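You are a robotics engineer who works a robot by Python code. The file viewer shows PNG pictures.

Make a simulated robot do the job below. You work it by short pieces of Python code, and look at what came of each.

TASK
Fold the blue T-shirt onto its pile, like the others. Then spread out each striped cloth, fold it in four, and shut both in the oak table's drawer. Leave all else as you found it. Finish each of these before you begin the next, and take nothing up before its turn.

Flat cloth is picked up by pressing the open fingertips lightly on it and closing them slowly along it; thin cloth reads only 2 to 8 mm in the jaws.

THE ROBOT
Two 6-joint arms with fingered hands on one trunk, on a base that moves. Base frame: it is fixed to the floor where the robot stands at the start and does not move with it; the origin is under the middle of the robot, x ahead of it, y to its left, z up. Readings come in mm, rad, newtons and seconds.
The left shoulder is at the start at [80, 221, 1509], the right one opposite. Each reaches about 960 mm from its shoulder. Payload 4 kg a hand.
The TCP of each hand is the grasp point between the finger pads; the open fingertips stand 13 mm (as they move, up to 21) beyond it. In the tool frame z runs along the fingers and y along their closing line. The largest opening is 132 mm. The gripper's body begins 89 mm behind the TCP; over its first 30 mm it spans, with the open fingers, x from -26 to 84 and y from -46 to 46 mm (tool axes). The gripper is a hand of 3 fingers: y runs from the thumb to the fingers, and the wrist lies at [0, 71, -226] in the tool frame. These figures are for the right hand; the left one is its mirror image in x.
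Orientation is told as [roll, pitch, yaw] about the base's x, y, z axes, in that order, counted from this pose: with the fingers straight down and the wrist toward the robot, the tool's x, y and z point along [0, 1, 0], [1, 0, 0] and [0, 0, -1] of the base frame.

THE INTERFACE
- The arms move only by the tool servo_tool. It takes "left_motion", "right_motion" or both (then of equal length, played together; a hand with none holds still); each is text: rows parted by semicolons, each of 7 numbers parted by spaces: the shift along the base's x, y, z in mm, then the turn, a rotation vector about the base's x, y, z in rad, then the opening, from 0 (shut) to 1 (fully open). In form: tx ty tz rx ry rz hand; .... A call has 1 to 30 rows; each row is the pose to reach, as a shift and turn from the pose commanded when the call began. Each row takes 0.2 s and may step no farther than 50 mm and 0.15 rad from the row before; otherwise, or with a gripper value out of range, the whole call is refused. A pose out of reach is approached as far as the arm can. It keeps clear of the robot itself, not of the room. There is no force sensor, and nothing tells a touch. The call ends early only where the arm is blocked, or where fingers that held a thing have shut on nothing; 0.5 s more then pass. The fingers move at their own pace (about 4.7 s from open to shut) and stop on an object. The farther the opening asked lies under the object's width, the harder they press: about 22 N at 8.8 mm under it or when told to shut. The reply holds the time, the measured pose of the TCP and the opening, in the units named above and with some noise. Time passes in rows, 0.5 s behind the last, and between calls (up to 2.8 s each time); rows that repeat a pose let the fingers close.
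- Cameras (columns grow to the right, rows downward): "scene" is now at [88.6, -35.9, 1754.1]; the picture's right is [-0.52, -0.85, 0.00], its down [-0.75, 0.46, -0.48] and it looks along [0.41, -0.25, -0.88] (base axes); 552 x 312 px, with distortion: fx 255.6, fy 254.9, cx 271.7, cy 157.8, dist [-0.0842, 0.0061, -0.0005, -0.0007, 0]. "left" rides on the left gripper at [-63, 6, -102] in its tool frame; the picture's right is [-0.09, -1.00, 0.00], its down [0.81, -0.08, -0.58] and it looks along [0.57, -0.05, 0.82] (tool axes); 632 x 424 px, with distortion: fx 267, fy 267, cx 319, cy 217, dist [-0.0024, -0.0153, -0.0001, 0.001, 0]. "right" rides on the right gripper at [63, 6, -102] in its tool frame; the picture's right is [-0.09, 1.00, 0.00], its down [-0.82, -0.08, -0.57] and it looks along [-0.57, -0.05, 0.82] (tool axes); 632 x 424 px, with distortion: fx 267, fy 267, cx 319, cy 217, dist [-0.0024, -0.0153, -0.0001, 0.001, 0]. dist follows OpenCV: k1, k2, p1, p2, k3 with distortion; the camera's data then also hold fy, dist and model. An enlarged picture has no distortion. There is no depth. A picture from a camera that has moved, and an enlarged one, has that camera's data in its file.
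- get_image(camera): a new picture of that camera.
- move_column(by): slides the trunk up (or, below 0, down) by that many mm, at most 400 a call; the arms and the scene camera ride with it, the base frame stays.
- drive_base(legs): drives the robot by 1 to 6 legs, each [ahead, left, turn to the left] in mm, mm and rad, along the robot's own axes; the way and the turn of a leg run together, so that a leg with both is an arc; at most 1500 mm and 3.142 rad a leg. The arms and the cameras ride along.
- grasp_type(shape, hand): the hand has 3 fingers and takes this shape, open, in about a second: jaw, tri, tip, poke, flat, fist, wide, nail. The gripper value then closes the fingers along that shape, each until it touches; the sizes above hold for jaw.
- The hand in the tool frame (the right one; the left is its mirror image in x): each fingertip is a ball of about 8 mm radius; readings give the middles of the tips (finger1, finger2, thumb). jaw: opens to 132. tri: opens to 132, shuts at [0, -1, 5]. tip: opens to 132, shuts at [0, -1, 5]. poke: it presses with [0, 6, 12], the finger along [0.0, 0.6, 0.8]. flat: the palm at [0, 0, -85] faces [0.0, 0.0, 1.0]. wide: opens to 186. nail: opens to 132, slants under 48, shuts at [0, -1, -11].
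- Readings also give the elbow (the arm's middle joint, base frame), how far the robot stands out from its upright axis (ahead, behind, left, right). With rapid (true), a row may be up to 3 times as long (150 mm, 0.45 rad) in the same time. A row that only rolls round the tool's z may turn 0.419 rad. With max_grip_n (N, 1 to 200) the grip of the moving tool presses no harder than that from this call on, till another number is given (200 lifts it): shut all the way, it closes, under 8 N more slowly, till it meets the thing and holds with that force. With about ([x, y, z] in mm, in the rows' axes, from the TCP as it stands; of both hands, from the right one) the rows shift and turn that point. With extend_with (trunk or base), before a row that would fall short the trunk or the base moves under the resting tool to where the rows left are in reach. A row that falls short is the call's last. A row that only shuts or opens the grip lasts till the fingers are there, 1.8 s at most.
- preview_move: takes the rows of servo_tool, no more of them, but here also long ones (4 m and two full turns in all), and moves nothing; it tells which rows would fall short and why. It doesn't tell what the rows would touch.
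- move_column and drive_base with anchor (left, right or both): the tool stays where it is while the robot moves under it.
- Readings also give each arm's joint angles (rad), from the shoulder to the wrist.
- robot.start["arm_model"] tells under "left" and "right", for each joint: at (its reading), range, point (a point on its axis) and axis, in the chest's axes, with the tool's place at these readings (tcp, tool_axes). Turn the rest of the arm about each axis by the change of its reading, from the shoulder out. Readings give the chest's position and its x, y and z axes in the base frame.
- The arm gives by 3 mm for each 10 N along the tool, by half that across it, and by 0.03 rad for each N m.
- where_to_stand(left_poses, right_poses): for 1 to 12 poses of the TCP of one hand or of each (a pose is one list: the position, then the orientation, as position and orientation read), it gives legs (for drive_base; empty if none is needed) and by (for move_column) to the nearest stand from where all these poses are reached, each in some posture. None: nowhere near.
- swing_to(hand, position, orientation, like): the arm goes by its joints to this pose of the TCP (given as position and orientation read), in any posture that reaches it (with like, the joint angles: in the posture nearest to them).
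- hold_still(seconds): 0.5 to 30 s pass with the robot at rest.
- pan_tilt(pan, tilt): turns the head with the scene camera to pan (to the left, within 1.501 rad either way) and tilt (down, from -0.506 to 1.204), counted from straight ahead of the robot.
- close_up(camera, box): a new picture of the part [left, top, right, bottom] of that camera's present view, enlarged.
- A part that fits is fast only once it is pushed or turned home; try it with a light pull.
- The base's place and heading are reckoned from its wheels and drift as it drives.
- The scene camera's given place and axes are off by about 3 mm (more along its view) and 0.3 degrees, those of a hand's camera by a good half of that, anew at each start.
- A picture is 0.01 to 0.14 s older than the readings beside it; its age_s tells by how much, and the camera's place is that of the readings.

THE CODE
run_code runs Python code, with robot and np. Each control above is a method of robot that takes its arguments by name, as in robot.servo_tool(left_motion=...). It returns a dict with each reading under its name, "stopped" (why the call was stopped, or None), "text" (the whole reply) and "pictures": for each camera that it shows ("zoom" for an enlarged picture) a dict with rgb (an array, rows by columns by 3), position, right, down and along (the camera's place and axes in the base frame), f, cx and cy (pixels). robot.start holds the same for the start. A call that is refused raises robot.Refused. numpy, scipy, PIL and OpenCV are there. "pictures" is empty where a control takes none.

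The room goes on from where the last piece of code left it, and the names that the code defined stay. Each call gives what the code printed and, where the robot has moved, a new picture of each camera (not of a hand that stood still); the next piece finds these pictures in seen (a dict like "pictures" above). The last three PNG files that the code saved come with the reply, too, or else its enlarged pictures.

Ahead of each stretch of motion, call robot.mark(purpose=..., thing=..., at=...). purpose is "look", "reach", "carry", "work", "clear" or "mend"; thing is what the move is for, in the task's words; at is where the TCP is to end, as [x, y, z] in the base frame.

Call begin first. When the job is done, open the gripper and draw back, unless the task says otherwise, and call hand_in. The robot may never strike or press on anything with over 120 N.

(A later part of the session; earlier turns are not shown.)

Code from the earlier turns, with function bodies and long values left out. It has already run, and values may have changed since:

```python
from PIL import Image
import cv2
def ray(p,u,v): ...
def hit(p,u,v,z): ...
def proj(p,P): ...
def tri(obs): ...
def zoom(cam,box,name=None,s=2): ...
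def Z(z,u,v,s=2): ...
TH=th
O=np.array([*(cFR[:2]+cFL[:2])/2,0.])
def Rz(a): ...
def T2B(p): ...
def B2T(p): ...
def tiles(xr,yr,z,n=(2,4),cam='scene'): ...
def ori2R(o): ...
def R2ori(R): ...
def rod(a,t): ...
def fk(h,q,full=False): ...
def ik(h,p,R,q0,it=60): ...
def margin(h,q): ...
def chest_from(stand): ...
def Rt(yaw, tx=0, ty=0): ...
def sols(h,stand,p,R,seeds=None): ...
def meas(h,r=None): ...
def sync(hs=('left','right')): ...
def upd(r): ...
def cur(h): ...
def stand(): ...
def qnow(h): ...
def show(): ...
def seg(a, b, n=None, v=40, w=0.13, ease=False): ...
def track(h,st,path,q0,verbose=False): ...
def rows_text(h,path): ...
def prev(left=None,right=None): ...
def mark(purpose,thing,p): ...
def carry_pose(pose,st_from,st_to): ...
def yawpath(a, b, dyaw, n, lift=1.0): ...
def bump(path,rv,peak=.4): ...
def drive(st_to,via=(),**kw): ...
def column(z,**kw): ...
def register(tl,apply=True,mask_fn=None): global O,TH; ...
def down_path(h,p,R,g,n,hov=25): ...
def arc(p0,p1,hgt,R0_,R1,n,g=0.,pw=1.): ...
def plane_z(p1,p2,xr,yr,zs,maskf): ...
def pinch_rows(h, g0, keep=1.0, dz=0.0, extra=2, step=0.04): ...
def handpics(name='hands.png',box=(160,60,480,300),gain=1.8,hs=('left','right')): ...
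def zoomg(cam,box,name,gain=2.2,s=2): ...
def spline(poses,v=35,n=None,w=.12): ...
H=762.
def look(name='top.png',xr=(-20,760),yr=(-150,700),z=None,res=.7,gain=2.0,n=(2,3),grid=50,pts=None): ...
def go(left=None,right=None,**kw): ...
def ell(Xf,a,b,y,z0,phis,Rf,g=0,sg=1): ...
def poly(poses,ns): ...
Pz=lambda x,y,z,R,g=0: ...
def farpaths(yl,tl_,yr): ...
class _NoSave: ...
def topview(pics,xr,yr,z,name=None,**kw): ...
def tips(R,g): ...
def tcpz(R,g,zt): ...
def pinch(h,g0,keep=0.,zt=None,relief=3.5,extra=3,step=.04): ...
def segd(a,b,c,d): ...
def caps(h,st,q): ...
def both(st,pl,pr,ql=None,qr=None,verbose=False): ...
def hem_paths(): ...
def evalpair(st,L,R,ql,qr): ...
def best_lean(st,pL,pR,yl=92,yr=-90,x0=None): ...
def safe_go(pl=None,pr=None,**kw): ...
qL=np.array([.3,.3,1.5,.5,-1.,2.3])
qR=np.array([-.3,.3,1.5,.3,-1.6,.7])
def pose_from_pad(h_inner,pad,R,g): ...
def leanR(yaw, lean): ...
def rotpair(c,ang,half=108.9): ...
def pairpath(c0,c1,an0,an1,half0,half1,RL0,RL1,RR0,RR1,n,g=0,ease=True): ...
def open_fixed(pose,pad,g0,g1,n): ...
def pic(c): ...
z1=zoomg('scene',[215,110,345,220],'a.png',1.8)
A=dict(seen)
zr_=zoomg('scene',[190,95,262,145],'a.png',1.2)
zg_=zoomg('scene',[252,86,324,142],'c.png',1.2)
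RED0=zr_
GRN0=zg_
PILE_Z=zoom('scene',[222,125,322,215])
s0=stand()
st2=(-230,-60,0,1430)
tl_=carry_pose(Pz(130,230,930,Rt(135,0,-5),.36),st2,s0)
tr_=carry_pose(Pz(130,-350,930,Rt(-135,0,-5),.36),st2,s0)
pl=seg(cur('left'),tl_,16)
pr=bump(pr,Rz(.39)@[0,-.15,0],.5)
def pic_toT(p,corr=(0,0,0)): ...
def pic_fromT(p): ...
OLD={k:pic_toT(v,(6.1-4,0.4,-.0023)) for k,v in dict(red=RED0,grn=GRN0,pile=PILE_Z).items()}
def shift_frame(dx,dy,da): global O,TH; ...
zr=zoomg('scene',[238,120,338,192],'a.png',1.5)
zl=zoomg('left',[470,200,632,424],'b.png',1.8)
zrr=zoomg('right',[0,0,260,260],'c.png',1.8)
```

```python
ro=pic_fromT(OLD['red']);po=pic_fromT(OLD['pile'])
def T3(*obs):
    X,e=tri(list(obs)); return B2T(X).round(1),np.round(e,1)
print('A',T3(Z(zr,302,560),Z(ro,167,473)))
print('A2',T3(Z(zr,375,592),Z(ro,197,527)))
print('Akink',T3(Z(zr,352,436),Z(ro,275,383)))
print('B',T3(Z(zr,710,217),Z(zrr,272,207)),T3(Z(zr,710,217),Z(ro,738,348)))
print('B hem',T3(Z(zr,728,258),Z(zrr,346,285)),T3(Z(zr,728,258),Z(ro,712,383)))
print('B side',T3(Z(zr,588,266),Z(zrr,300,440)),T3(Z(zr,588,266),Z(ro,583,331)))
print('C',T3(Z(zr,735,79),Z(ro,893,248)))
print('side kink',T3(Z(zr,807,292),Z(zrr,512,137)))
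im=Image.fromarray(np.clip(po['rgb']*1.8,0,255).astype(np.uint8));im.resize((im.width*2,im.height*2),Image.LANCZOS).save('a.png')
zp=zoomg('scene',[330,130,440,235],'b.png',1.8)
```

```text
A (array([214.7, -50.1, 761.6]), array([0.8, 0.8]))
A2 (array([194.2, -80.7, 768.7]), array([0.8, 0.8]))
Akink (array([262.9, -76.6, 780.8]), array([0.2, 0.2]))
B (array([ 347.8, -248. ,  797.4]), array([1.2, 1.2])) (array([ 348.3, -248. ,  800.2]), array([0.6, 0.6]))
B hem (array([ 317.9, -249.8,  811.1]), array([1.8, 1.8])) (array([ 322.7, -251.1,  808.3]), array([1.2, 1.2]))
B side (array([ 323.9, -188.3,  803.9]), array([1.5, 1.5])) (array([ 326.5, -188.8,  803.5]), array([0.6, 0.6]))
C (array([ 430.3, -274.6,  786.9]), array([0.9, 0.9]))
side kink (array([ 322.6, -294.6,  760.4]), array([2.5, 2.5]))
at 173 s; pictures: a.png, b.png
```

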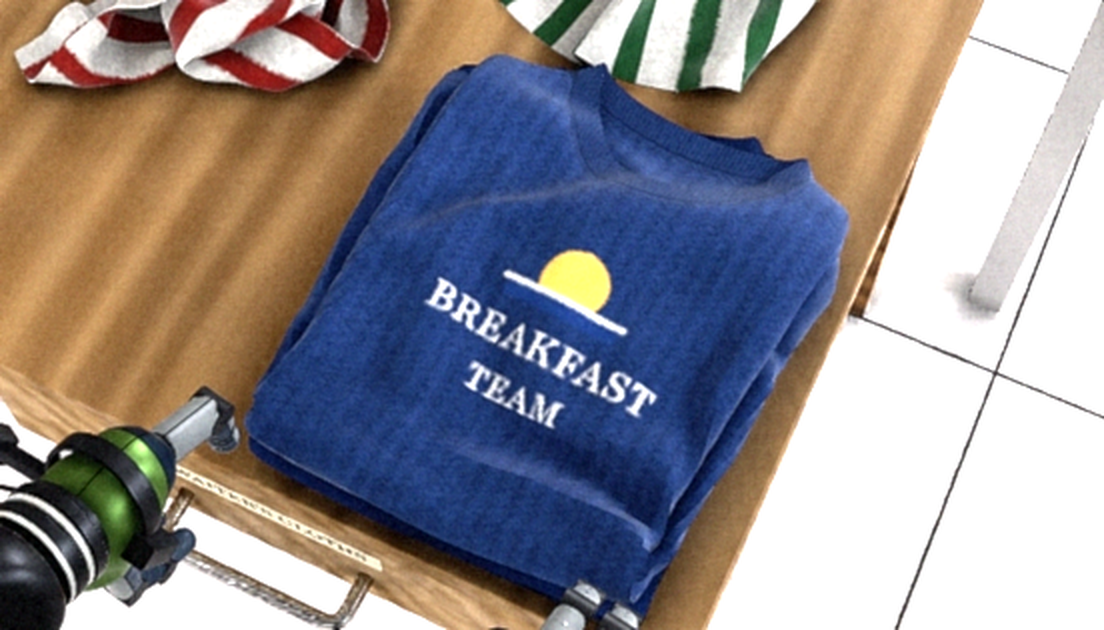

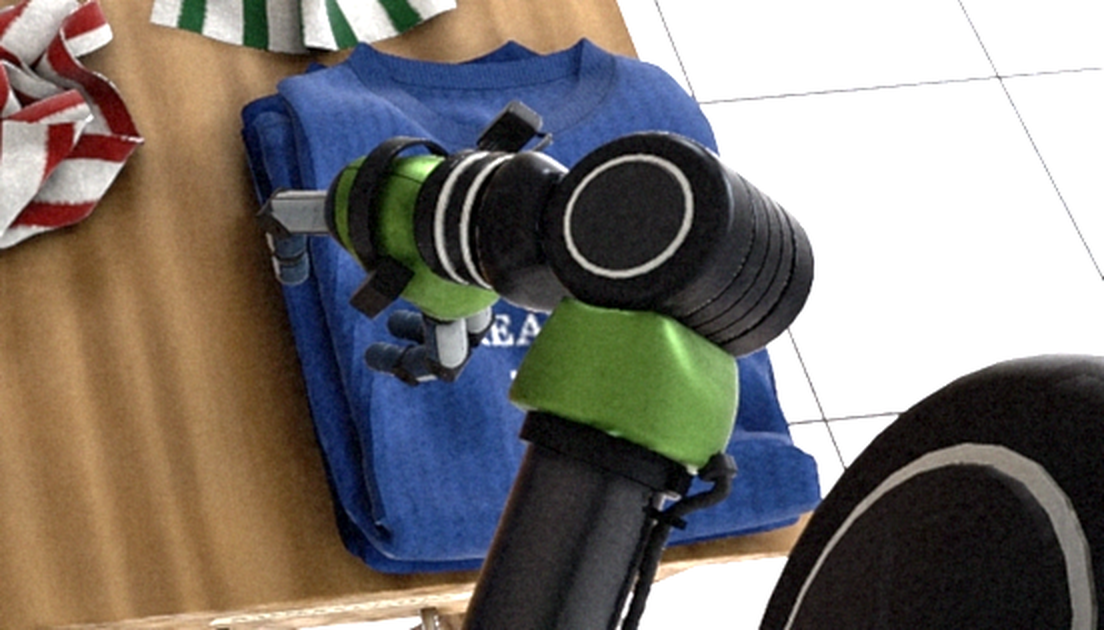

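```python
for n,a,b in [('collarL',(602,63),(358,39)),('collarR',(806,159),(584,37)),('pile collarR',(757,137),(513,40)),('shoulderL',(490,56),(280,82)),('neckfront',(625,178),(470,145)),('E',(478,318),(500,330))]:
    print(n,T3(Z(po,*a),Z(zp,*b)))
print('line L',T3(Z(po,505,273),Z(zl,855,716)),'line R',T3(Z(po,626,331),Z(zl,876,770)),'sun top',T3(Z(po,587,251),Z(zl,945,735)))
# height map by plane sweep between the two scene views
g=lambda im:(lambda f:f-cv2.GaussianBlur(f,(0,0),3))(np.log(cv2.GaussianBlur(im.astype(np.float32).sum(2),(0,0),.8)+20))
zs_=np.arange(795,860,2.);sc=[]
for z in zs_:
    a=g(topview([po],(0,370),(-670,-350),z,res=1,grid=0));b=g(topview([zp],(0,370),(-670,-350),z,res=1,grid=0))
    bl=lambda f:cv2.GaussianBlur(f,(0,0),12); sc.append(bl(a*b)/np.sqrt(bl(a*a)*bl(b*b)+1e-12))
sc=np.array(sc);zm=zs_[sc.argmax(0)];cf=sc.max(0)
print(np.where(cf[20::30,20::30]>.3,zm[20::30,20::30],0).astype(int))
```

```text
collarL (array([ 371.5, -450.7,  796.9]), array([0.8, 0.8]))
collarR (array([ 358.2, -609.8,  797.9]), array([0.1, 0.1]))
pile collarR (array([ 371.8, -570. ,  779. ]), array([0.3, 0.3]))
shoulderL (array([ 333.2, -382.4,  812.7]), array([1.1, 1.1]))
neckfront (array([ 284.5, -505.7,  801. ]), array([3.9, 3.9]))
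E (array([ 138.5, -471.9,  831. ]), array([0., 0.]))
line L (array([ 173.7, -472.9,  830.7]), array([0.8, 0.8])) line R (array([ 167.5, -559.5,  832.9]), array([1.9, 1.9])) sun top (array([ 206.4, -514.8,  838.7]), array([1.1, 1.1]))
[[  0   0   0   0 795   0   0   0 799   0]
 [  0   0   0 801 801 799 801 843   0   0]
 [827   0   0   0   0   0   0   0   0   0]
 [  0   0   0   0   0   0   0   0   0   0]
 [  0   0   0   0   0   0   0   0   0   0]
 [  0   0   0   0   0   0   0   0   0   0]
 [819   0   0   0   0   0 847   0   0   0]
 [819   0   0 817 817   0   0   0   0   0]
 [817   0   0   0   0   0   0   0   0   0]
 [819   0 819   0   0   0   0   0   0 847]
 [  0   0   0   0   0   0   0   0 831   0]
 [  0 813 807   0   0   0   0   0   0   0]]
at 173 s; pictures: none, as the robot has not moved
```

```python
ZB=770.  # commanded height of a tip's middle that just touches one ply on the table
RL=Rt(152);RR=Rt(-14,0,-8)
gA=.24
padA=np.array([216,-65,0.])   # middle of the two fingers, just inside the hem
gl=pose_from_pad('fingers',padA+[0,0,ZB+22],RL,gA)
gr=Pz(331,-236,830,RR,.36)
print(gl[0]+tips(RL,gA),gr[0]+tips(RR,.36))
pl=spline([cur('left'),Pz(190,60,890,Rt(145),gA),(gl[0]+[0,0,25],RL,gA),gl],n=17)
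pr=spline([cur('right'),Pz(230,-300,920,Rt(-80,0,-18),.36),Pz(320,-243,865,Rt(-25,0,-17),.36),gr],n=17)
both(stand(),pl,pr,qnow('left'),qnow('right'))
mark('reach','red striped cloth',gl[0]);safe_go(pl,pr);show()
```

```text
[[210.37 -75.6  792.  ]
 [221.63 -54.4  792.  ]
 [258.98 -87.85 792.7 ]] [[ 365.06 -232.04  829.94]
 [ 359.31 -255.33  829.13]
 [ 300.09 -228.07  821.52]]
   left err 90.9 margin [1.3  0.8  0.29 2.2  0.47 0.  ] |q6|min 0.89 dq 0.1 elbow z 1053 elbow |y| behind None
   right err 53.9 margin [1.39 0.85 0.32 2.1  0.   1.12] |q6|min 1.65 dq 0.19 elbow z 1054 elbow |y| behind None
   clear 82 at 15 of 17
NOT RUN: left hand would fall short: row 13, 14, 15, 16, 17 (row 13: joint 6 at its end (1 is at the shoulder); short by 24.0 mm and 0.017 rad; the last pose is in reach with the trunk moved by 100.0 mm; with extend_with the robot looks for a place from which the rows are in reach)
right hand would fall short: row 11, 12, 13, 14, 15, 16, 17 (row 11: joint 5 at its end (1 is at the shoulder); short by 5.0 mm and 0.035 rad; the last pose is in reach with the trunk moved by 50.0 mm; with extend_with the robot looks for a place from which the rows are in reach)
left fingertips at the last pose, as now bent (base frame): [[863.0, -162.0, 791.0], [844.0, -177.0, 791.0], [896.0, -219.0, 792.0]]
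right fingertips at the last pose, as now bent (base frame): [[937.0, -385.0, 828.0], [924.0, -404.0, 827.0], [879.0, -358.0, 820.0]]
left meas [125.5 232.3 930.4] cmd [125.9 232.4 931.2] z [ 0.09  0.   -1.  ] yaw 135 w 46.6 q [ 0.51 -0.35  2.28  0.71 -1.61  1.97] tips [[-11.8, 30.6, 5.1], [12.5, 32.4, 4.7], [-0.7, -33.1, 4.3]]
right meas [ 128.2 -347.4  930.8] cmd [ 128.5 -347.4  932. ] z [ 0.09 -0.   -1.  ] yaw -135 w 46.2 q [ 0.52 -0.35  2.28  0.71 -1.61  1.97] tips [[11.7, 31.6, 4.6], [-12.0, 31.6, 4.8], [0.7, -33.8, 3.7]]
stand [-232.78  -58.13    0.   1430.2 ] t 172.9
at 173 s; pictures: scene
```

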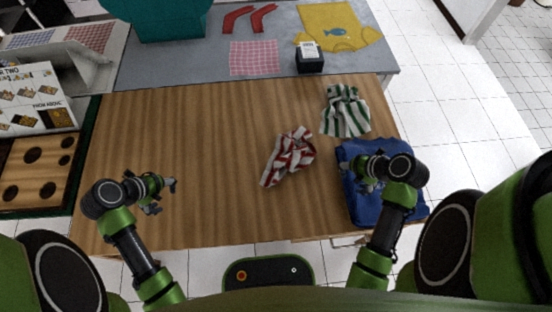

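```python
s=stand()
for zc,yl,yr,tr_ in [(1490,134,-25,8),(1490,134,-35,5),(1470,134,-40,8),(1490,130,-20,10)]:
    st=(s[0],s[1],s[2],zc)
    print(zc,yl,yr,tr_,evalpair(st,Pz(232,-74,775,Rt(yl)),Pz(331,-236,800,Rt(yr,0,-tr_)),qL,qR))
a=topview([zr],(180,380),(-300,-30),775,res=.3,grid=20,gain=1.6,name='a.png')
```

```text
1490 134 -25 8 (np.float64(64.60576813179333), np.float64(0.2511080364021885), np.float64(0.007575605255738204), array([-0.51,  0.07,  1.26,  0.31, -0.68,  2.67]), array([-0.02,  0.47,  0.79,  0.29, -1.76,  0.42]))
1490 134 -35 5 (np.float64(59.79477213115062), np.float64(0.27598309385533026), np.float64(0.016156550463881637), array([-0.51,  0.07,  1.26,  0.31, -0.68,  2.67]), array([ 0.  ,  0.5 ,  0.73,  0.38, -1.73,  0.56]))
1470 134 -40 8 (np.float64(56.7886544810119), np.float64(0.23336773696849433), np.float64(0.000803535946020275), array([-0.51,  0.05,  1.34,  0.28, -0.74,  2.7 ]), array([ 0.01,  0.4 ,  0.96,  0.43, -1.77,  0.66]))
1490 130 -20 10 (np.float64(65.8009340128998), np.float64(0.2460957467504561), np.float64(0.0042970628594180575), array([-0.5 ,  0.07,  1.25,  0.38, -0.7 ,  2.55]), array([-0.03,  0.44,  0.84,  0.24, -1.76,  0.35]))
at 173 s; pictures: a.png
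```

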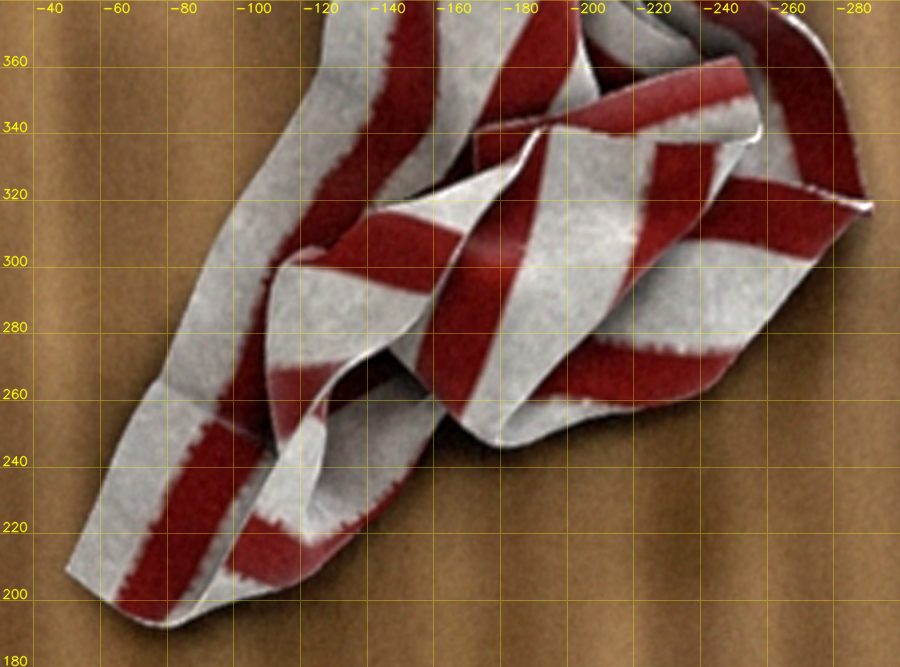

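```python
RL=Rt(136);RR=Rt(-162);gA=.2
padA=np.array([215,-59,0.])
gl=pose_from_pad('fingers',padA+[0,0,ZB+20],RL,gA)
gr=Pz(333,-238,828,RR,.36)
print(gl[0]+tips(RL,gA),gr[0]+tips(RR,.36))
pl=spline([cur('left'),Pz(190,50,890,Rt(136),gA),(gl[0]+[0,0,28],RL,gA),gl],n=11)
pr=spline([cur('right'),Pz(250,-285,910,Rt(-150),.36),Pz(328,-240,858,RR,.36),gr],n=11)
both(stand(),pl,pr,qnow('left'),qnow('right'))
mark('reach','red striped cloth',gl[0]);safe_go(pl,pr);show()
```

```text
[[206.66 -67.63 790.  ]
 [223.34 -50.37 790.  ]
 [246.22 -89.15 790.7 ]] [[ 306.5  -259.23  823.2 ]
 [ 299.09 -236.4   823.2 ]
 [ 364.16 -227.88  823.9 ]]
   left err 0.0 margin [1.35 0.8  0.29 2.22 0.48 0.16] |q6|min 0.91 dq 0.14 elbow z 1053 elbow |y| behind None
   right err 0.0 margin [1.44 0.86 0.32 2.21 0.45 0.17] |q6|min 0.99 dq 0.11 elbow z 1054 elbow |y| behind None
   clear 101 at 9 of 11
left meas [229.9 -73.7 794. ] cmd [230.3 -73.7 794.8] z [ 0.  0. -1.] yaw 136 w 26.3 q [-0.52  0.    1.58  0.2  -0.91  2.82] tips [[-12.4, 20.8, 4.4], [11.3, 20.7, 4.6], [0.6, -22.6, 4.2]]
right meas [ 333.2 -238.   826.7] cmd [ 333. -238.  828.] z [-0. -0. -1.] yaw -162 w 46.2 q [-0.04  0.1   1.57  0.2  -0.99  2.82] tips [[11.7, 31.6, 4.6], [-12.0, 31.6, 4.8], [0.7, -33.8, 3.7]]
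stand [-230.77  -58.64    0.   1430.3 ] t 175.6
at 176 s; pictures: scene, right, left
```

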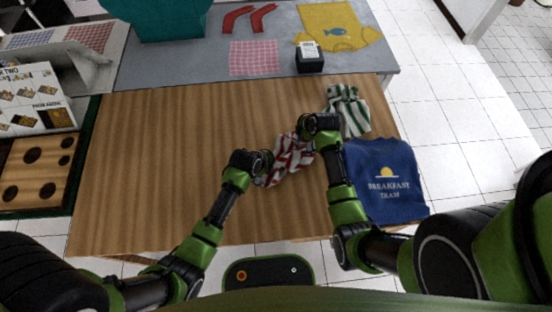

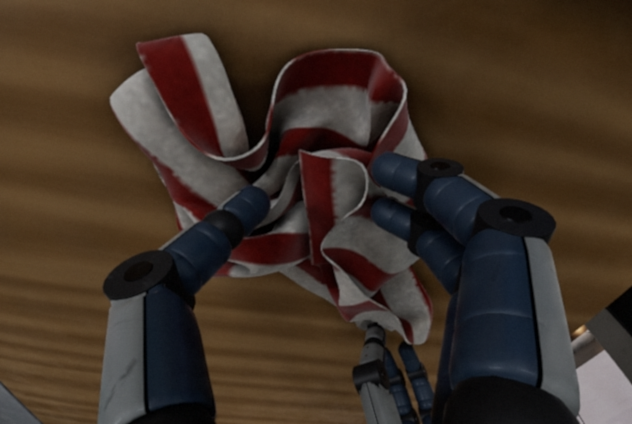

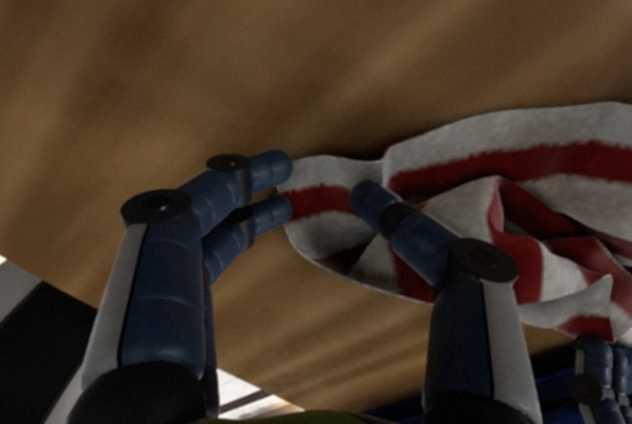

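```python
A=dict(seen)
print('B',T3((A['right'],300,150),Z(zrr,272,207)),'hem turn',T3((A['right'],366,170),Z(zrr,346,285)),'side end',T3((A['right'],316,264),Z(zr,548,275)))
zl=zoomg('left',[220,90,480,320],'a.png',1.8)
a=topview([A['left'],zl],(170,300),(-140,-20),766,res=.2,grid=10,gain=1.8,name='b.png',pts=cur('left')[0]+tips(RL,gA))
```

```text
B (array([ 345.8, -248.4,  798.2]), array([0.2, 0.2])) hem turn (array([ 313.9, -251.7,  813.9]), array([0.2, 0.2])) side end (array([ 322.3, -171.5,  801.1]), array([2., 2.]))
at 176 s; pictures: a.png, b.png
```

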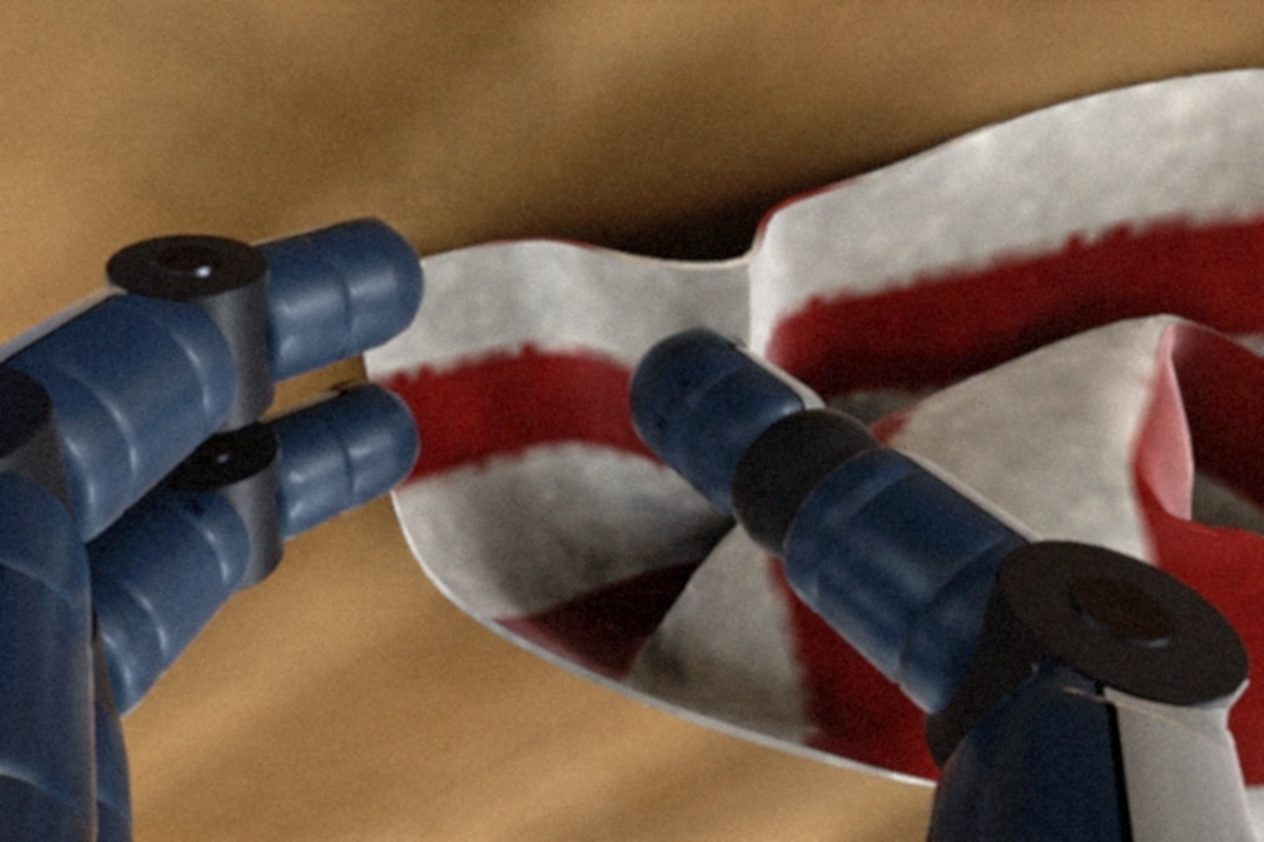

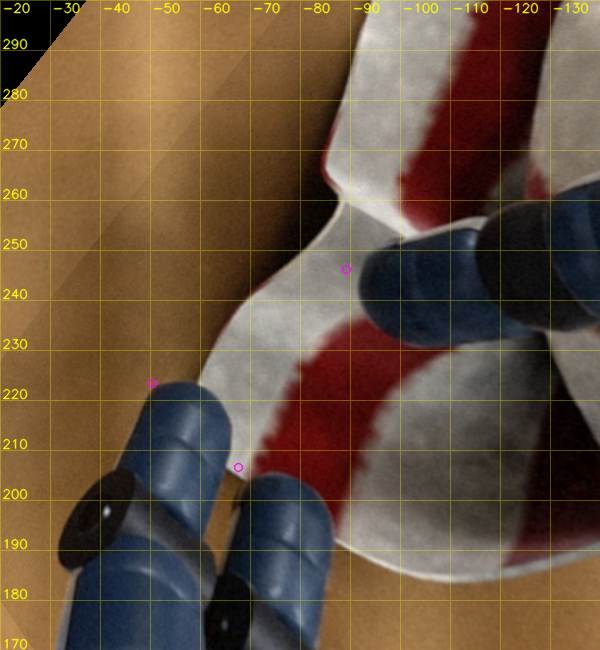

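```python
gl=pose_from_pad('fingers',(216,-63,ZB-1.5),RL,.22)
gr=Pz(330,-240,804,RR,.36)
mark('reach','red striped cloth',gl[0])
go(seg(cur('left'),(gl[0]+[0,0,4],RL,.22),3)+[gl],seg(cur('right'),gr,4));show()
mark('work','red striped cloth',gl[0])
pr=[(gr[0],RR,g) for g in np.linspace(.32,0,9)]+[(gr[0],RR,0)]*2
go(pinch('left',.22,.5,step=.03),pr,max_grip_n=16);show();handpics(box=(200,80,440,290),gain=1.8)
```

```text
left meas [232.  -79.1 775. ] cmd [232.2 -78.6 773.3] z [ 0.  0. -1.] yaw 136 w 28.9 q [-0.53  0.02  1.5   0.21 -0.85  2.81] tips [[-11.6, 22.9, 5.3], [11.7, 21.8, 5.3], [-0.8, -21.9, 4.4]]
right meas [ 329.2 -239.8  802.7] cmd [ 330. -240.  804.] z [-0. -0. -1.] yaw -162 w 46.2 q [-0.04  0.09  1.5   0.22 -0.93  2.8 ] tips [[11.7, 31.6, 4.6], [-12.0, 31.6, 4.8], [0.7, -33.8, 3.7]]
stand [-231.79  -58.5     0.   1430.3 ] t 176.9
left meas [236.  -82.7 775.7] cmd [236.7 -83.  776.8] z [ 0.  0. -1.] yaw 136 w 5.9 q [-0.53  0.04  1.49  0.2  -0.85  2.82] tips [[-12.0, 7.2, 2.4], [11.6, 7.9, 3.8], [-0.2, -7.0, 0.0]]
right meas [ 330.1 -240.3  802.4] cmd [ 330. -240.  804.] z [-0. -0. -1.] yaw -162 w 8.9 q [-0.04  0.09  1.5   0.22 -0.93  2.8 ] tips [[12.4, 7.9, 2.4], [-12.9, 9.5, 5.3], [-0.5, -7.2, 0.4]]
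stand [-231.08  -58.66    0.   1430.2 ] t 180.3
at 180 s; pictures: scene, right, left, hands.png
```

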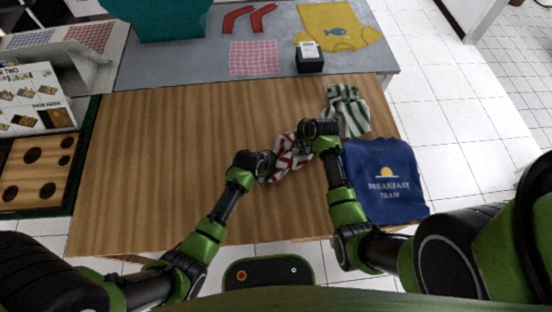

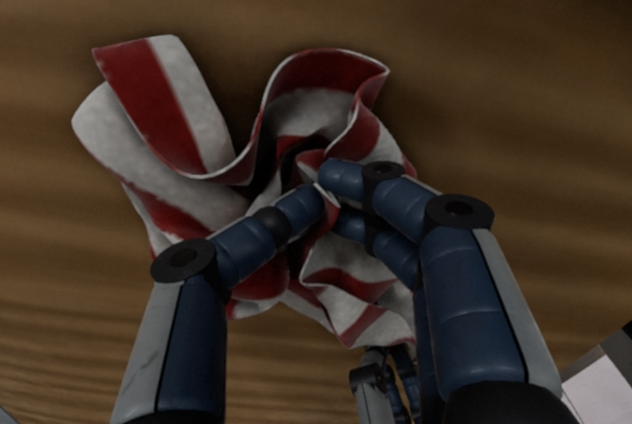

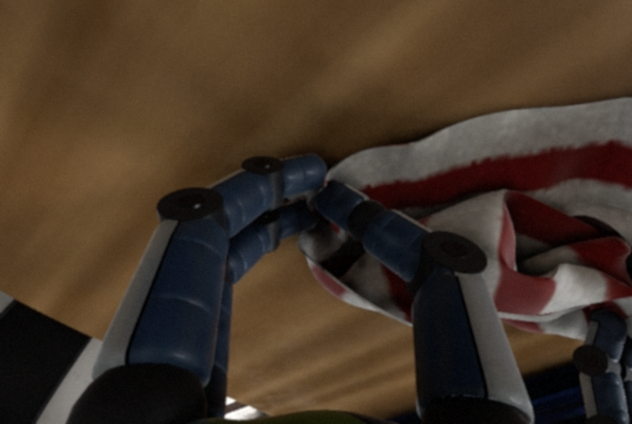

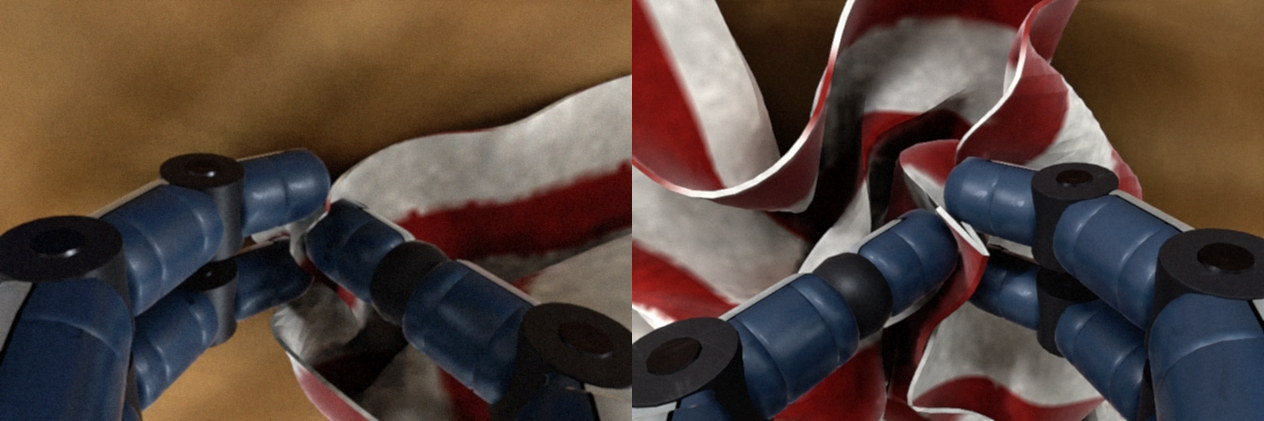

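```python
pl=spline([cur('left'),Pz(240,-78,805,Rt(136)),Pz(290,-20,900,Rt(140,0,-4)),Pz(370,50,1010,Rt(146,0,-8))],n=12)
pr=spline([cur('right'),Pz(331,-240,830,Rt(-162)),Pz(345,-238,915,Rt(-158,0,-4)),Pz(370,-235,1010,Rt(-155,0,-8))],n=12)
both(stand(),pl,pr,qnow('left'),qnow('right'))
mark('work','red striped cloth',pl[-1][0]);safe_go(pl,pr);show();z1=zoomg('scene',[190,70,350,190],'a.png',1.5)
```

```text
left err 0.0 margin [1.35 1.18 0.69 2.61 0.66 0.18] |q6|min 0.92 dq 0.07 elbow z 1057 elbow |y| behind None
   right err 0.0 margin [1.83 1.24 0.65 2.6  0.66 0.19] |q6|min 0.97 dq 0.05 elbow z 1061 elbow |y| behind None
   clear 93 at 0 of 12
left meas [ 369.5   48.5 1009.7] cmd [ 370.   50. 1010.] z [ 0.14 -0.   -0.99] yaw 146 w 5.5 q [-0.18  0.25  1.89  0.26 -1.35  2.74] tips [[-12.5, 5.9, 3.7], [11.9, 6.7, 2.6], [-0.2, -7.0, 0.0]]
right meas [ 370.  -233.4 1009. ] cmd [ 370. -235. 1010.] z [ 0.14  0.01 -0.99] yaw -155 w 7.4 q [-0.03  0.22  1.93  0.26 -1.35  2.77] tips [[12.0, 7.2, 3.4], [-11.1, 7.3, 3.4], [-0.2, -6.0, 1.0]]
stand [-230.06  -58.26    0.   1430.2 ] t 183.3
at 183 s; pictures: scene, right, left, a.png
```

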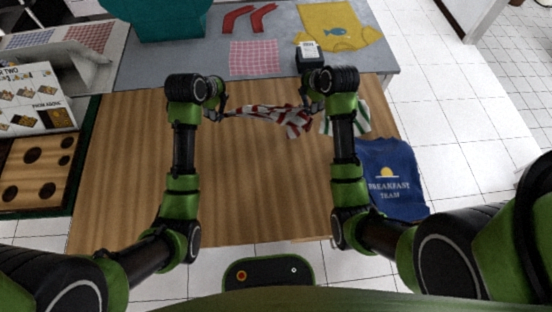

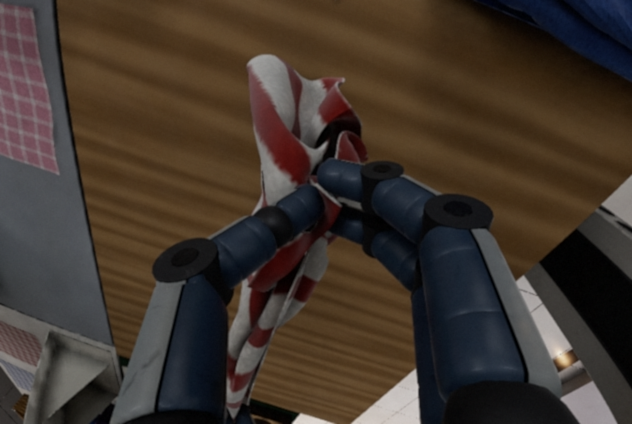

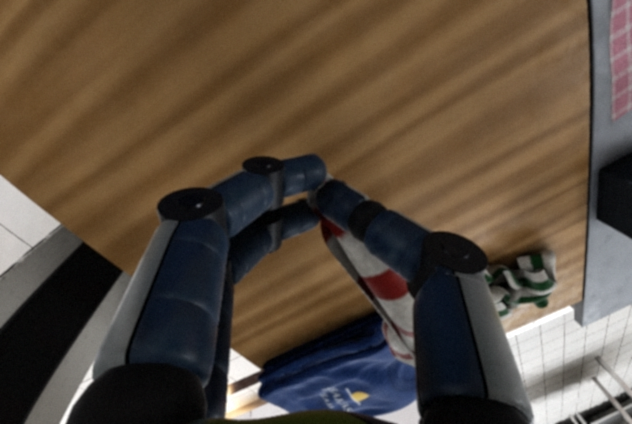

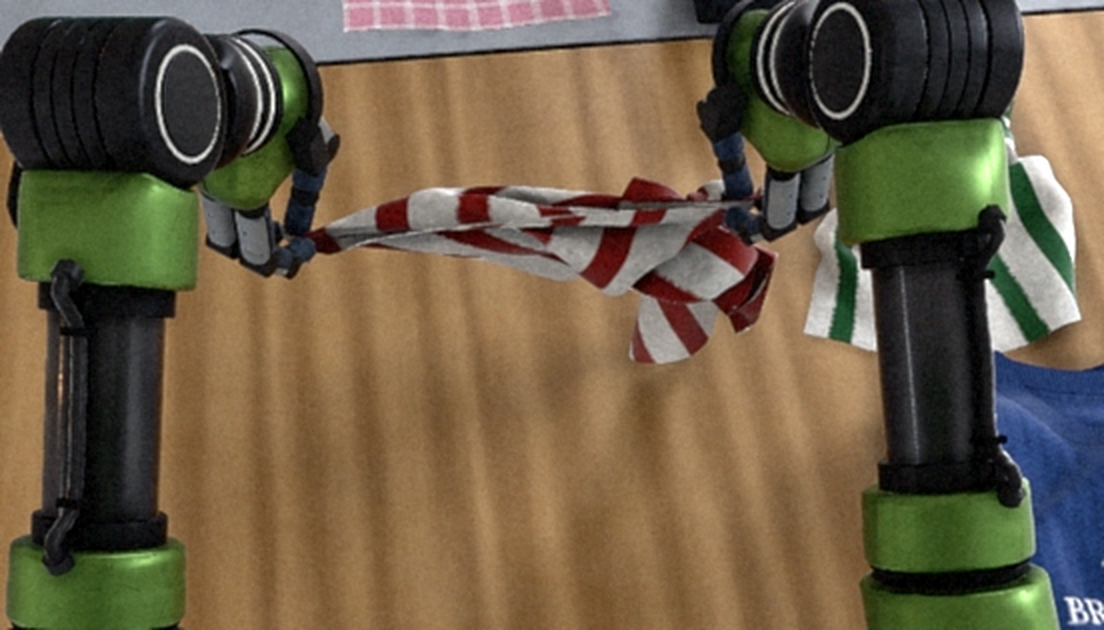

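```python
A=dict(seen)
z1=zoomg('scene',[240,90,330,145],'a.png',1.7);z2=zoomg('right',[190,35,420,300],'b.png',2.2);z3=zoomg('right',[190,220,400,424],'c.png',2.2)
```

```text
at 186 s; pictures: a.png, b.png, c.png
```

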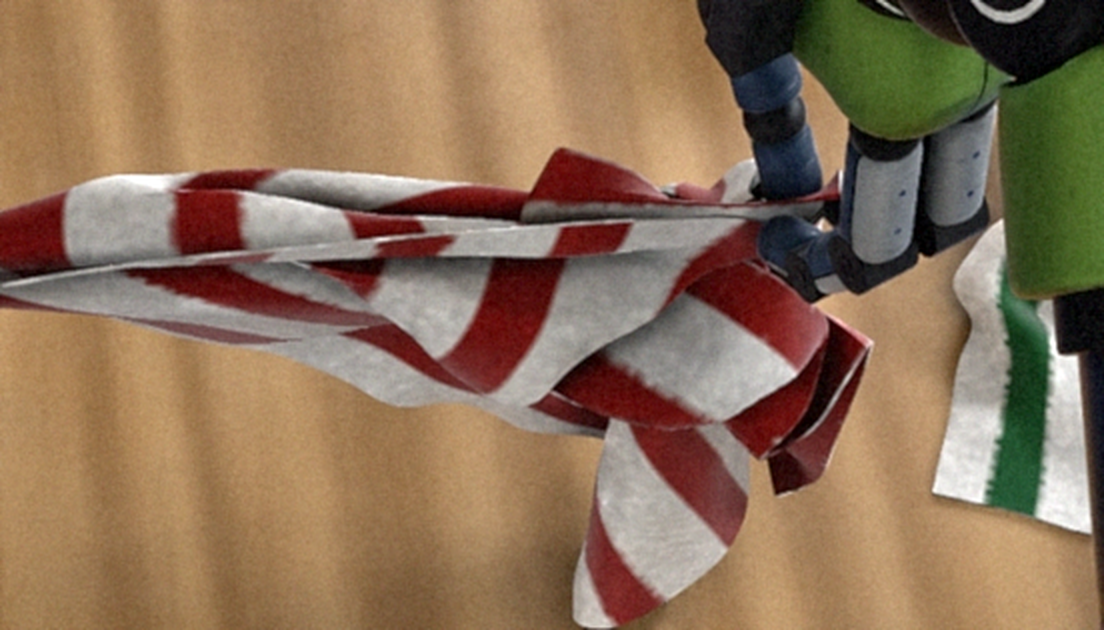

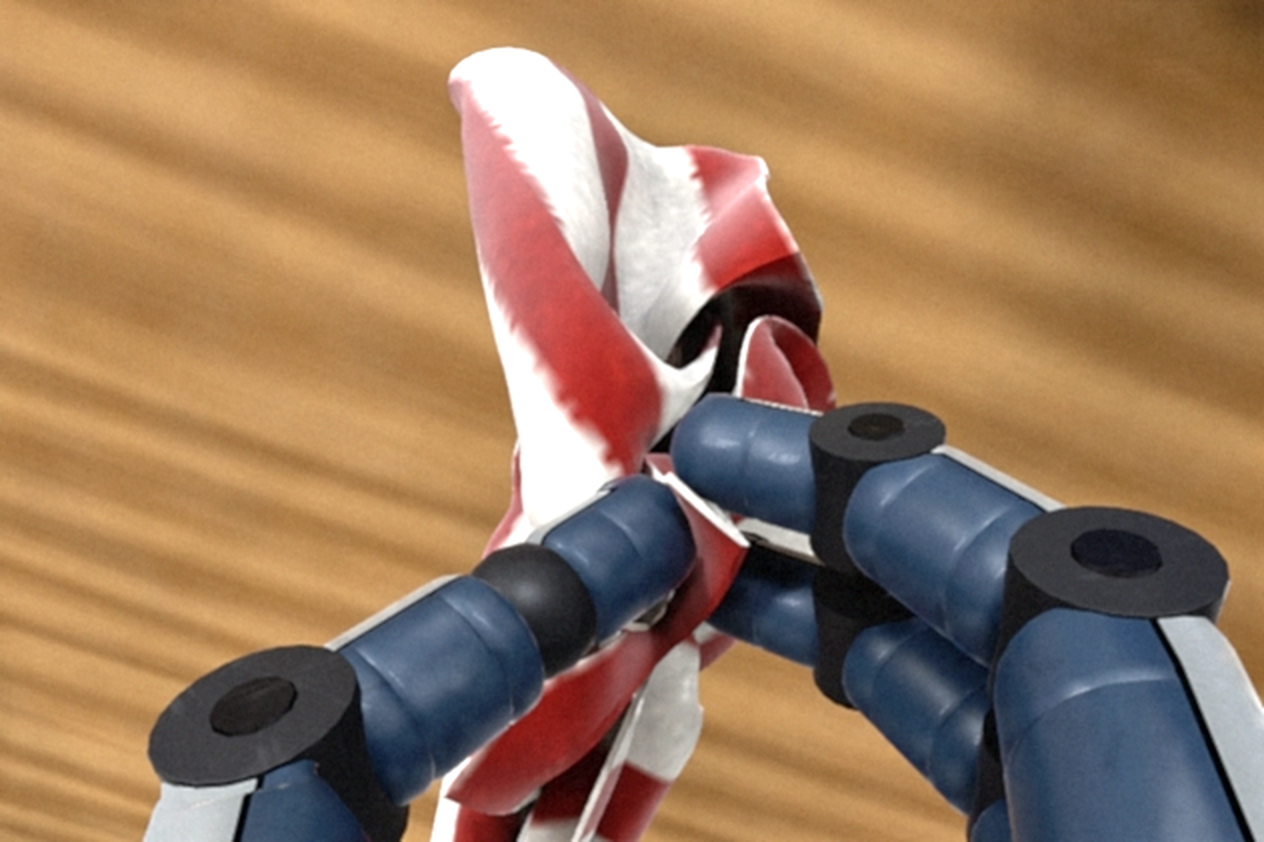

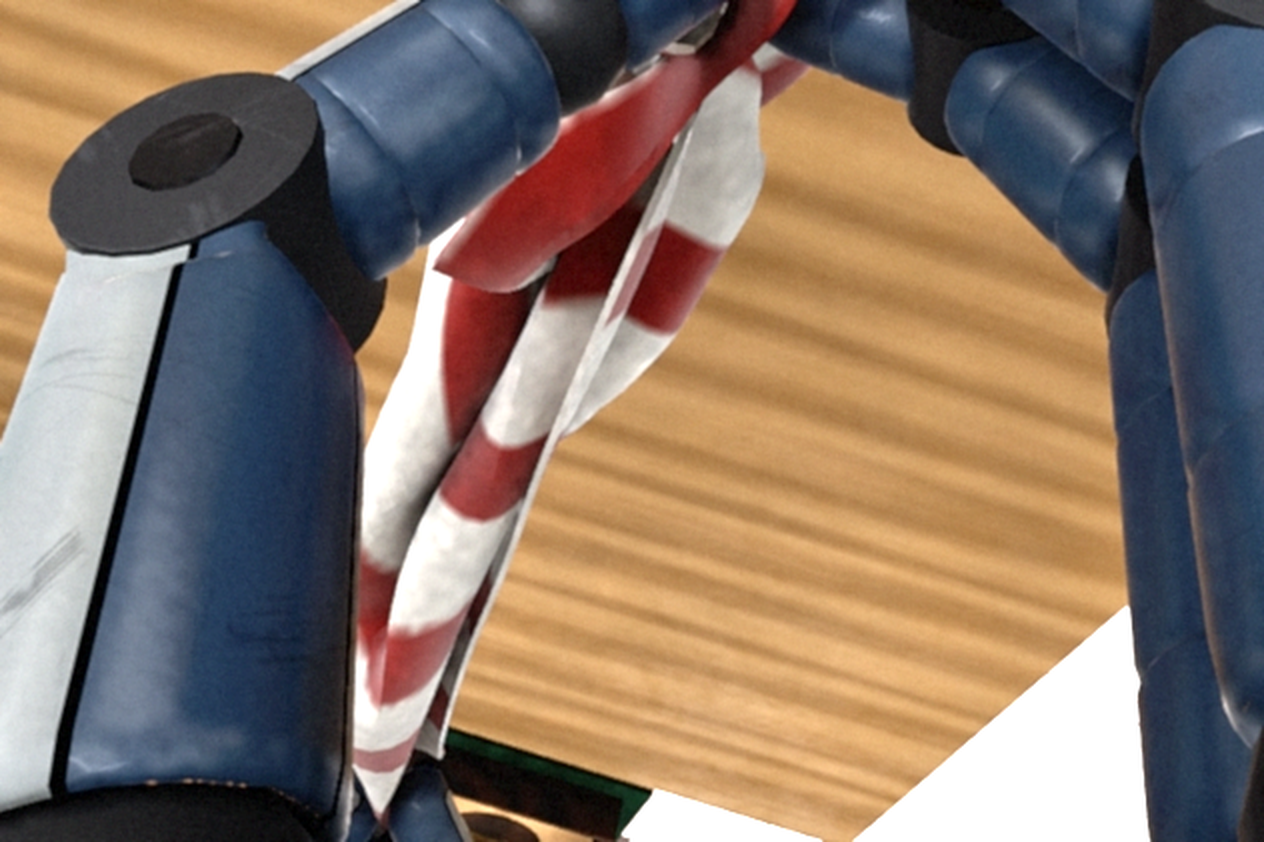

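```python
z2=zoomg('right',[260,150,370,250],'b.png',2.0);z3=zoomg('left',[280,150,480,400],'c.png',2.0)
```

```text
at 186 s; pictures: b.png, c.png
```

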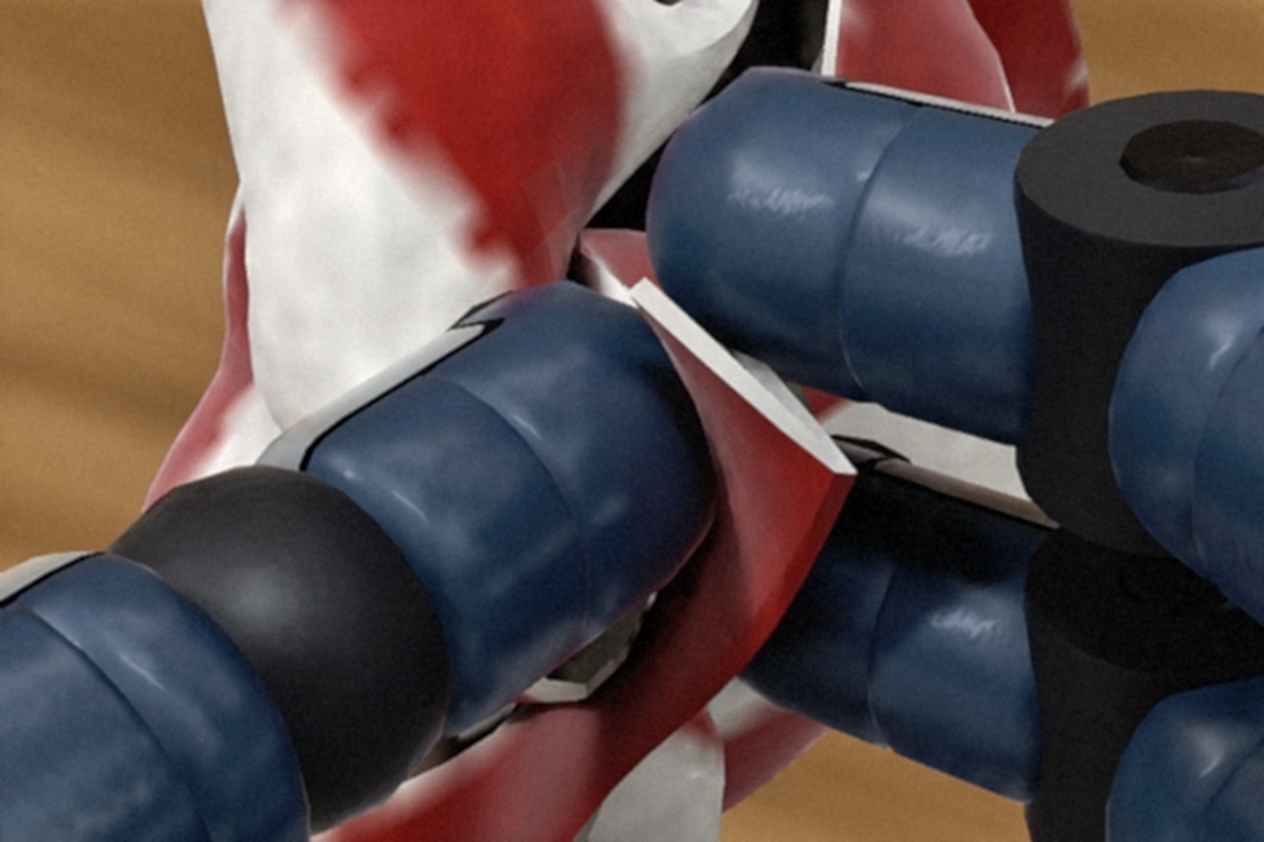

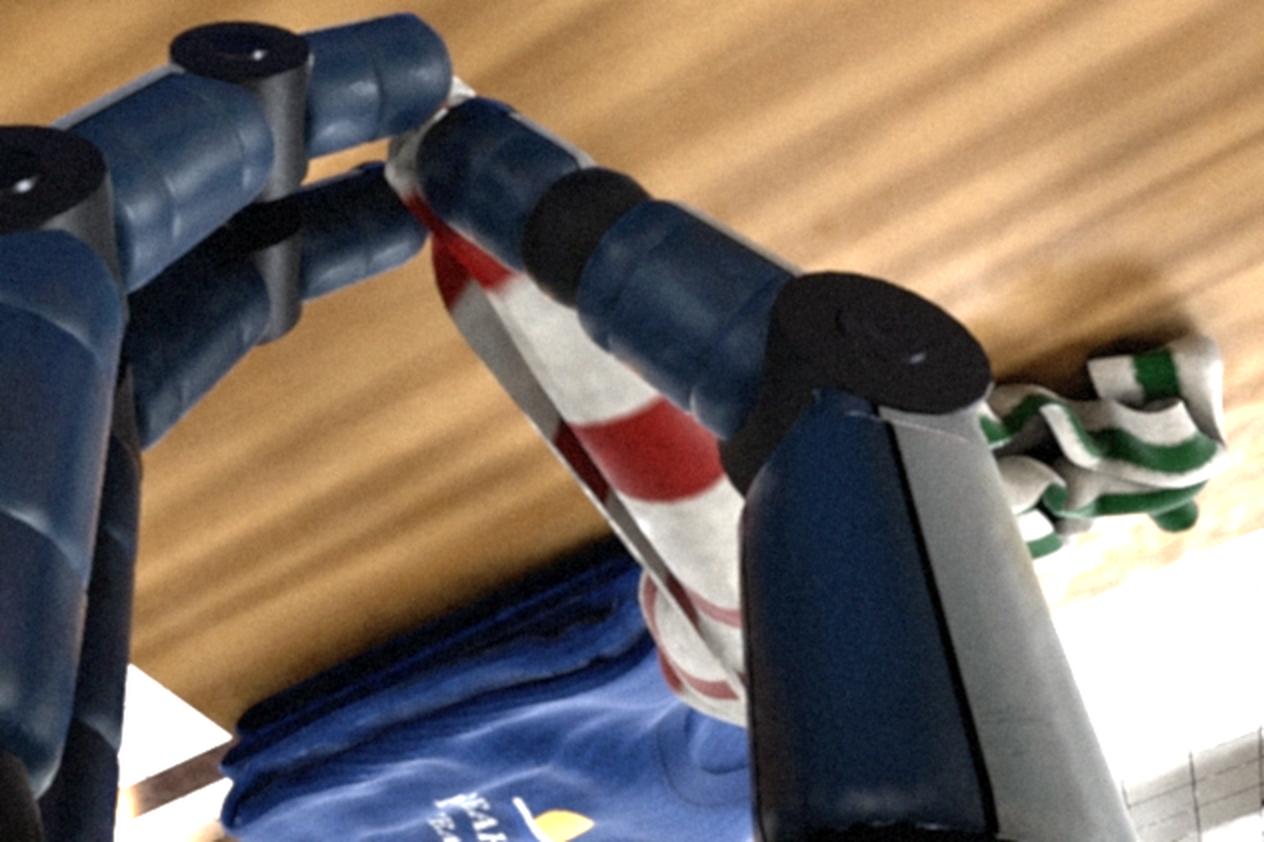

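```python
pl=spline([cur('left'),Pz(375,62,930,Rt(146,0,-6)),Pz(300,80,830,Rt(146,0,-3)),Pz(220,95,792,Rt(146,0,0))],n=12)
pr=spline([cur('right'),Pz(375,-215,930,Rt(-155,0,-6)),Pz(300,-197,830,Rt(-155,0,-3)),Pz(220,-182,792,Rt(-155,0,0))],n=12)
pr+=[(pr[-1][0],pr[-1][1],g) for g in (.08,.14,.2,.25,.25)]
both(stand(),pl+[pl[-1]]*5,pr,qnow('left'),qnow('right'))
mark('mend','red striped cloth',pr[-1][0]);safe_go(pl,pr);show();z1=zoomg('scene',[200,120,340,215],'a.png',1.5);z2=zoomg('right',[140,30,460,330],'b.png',1.9)
```

```text
left err 0.0 margin [1.7  0.98 0.75 2.48 0.72 0.29] |q6|min 0.98 dq 0.06 elbow z 1053 elbow |y| behind None
   right err 0.0 margin [1.66 0.98 0.71 2.61 0.72 0.15] |q6|min 0.9 dq 0.06 elbow z 1054 elbow |y| behind None
   clear 182 at 4 of 17
left meas [219.3  95.3 790.8] cmd [220.  95. 792.] z [-0.    0.01 -1.  ] yaw 146 w 5.5 q [-0.1  -0.17  1.74  0.38 -0.98  2.52] tips [[-12.5, 5.9, 3.7], [11.9, 6.7, 2.6], [-0.2, -7.0, 0.0]]
right meas [ 219.9 -181.9  790.6] cmd [ 220. -182.  792.] z [-0. -0. -1.] yaw -155 w 32.9 q [-0.21 -0.17  1.75  0.18 -0.89  2.86] tips [[11.7, 23.6, 4.9], [-12.2, 24.7, 5.0], [0.3, -25.7, 3.8]]
stand [-231.93  -58.12    0.   1430.2 ] t 190.1
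at 190 s; pictures: scene, right, left, a.png, b.png
```

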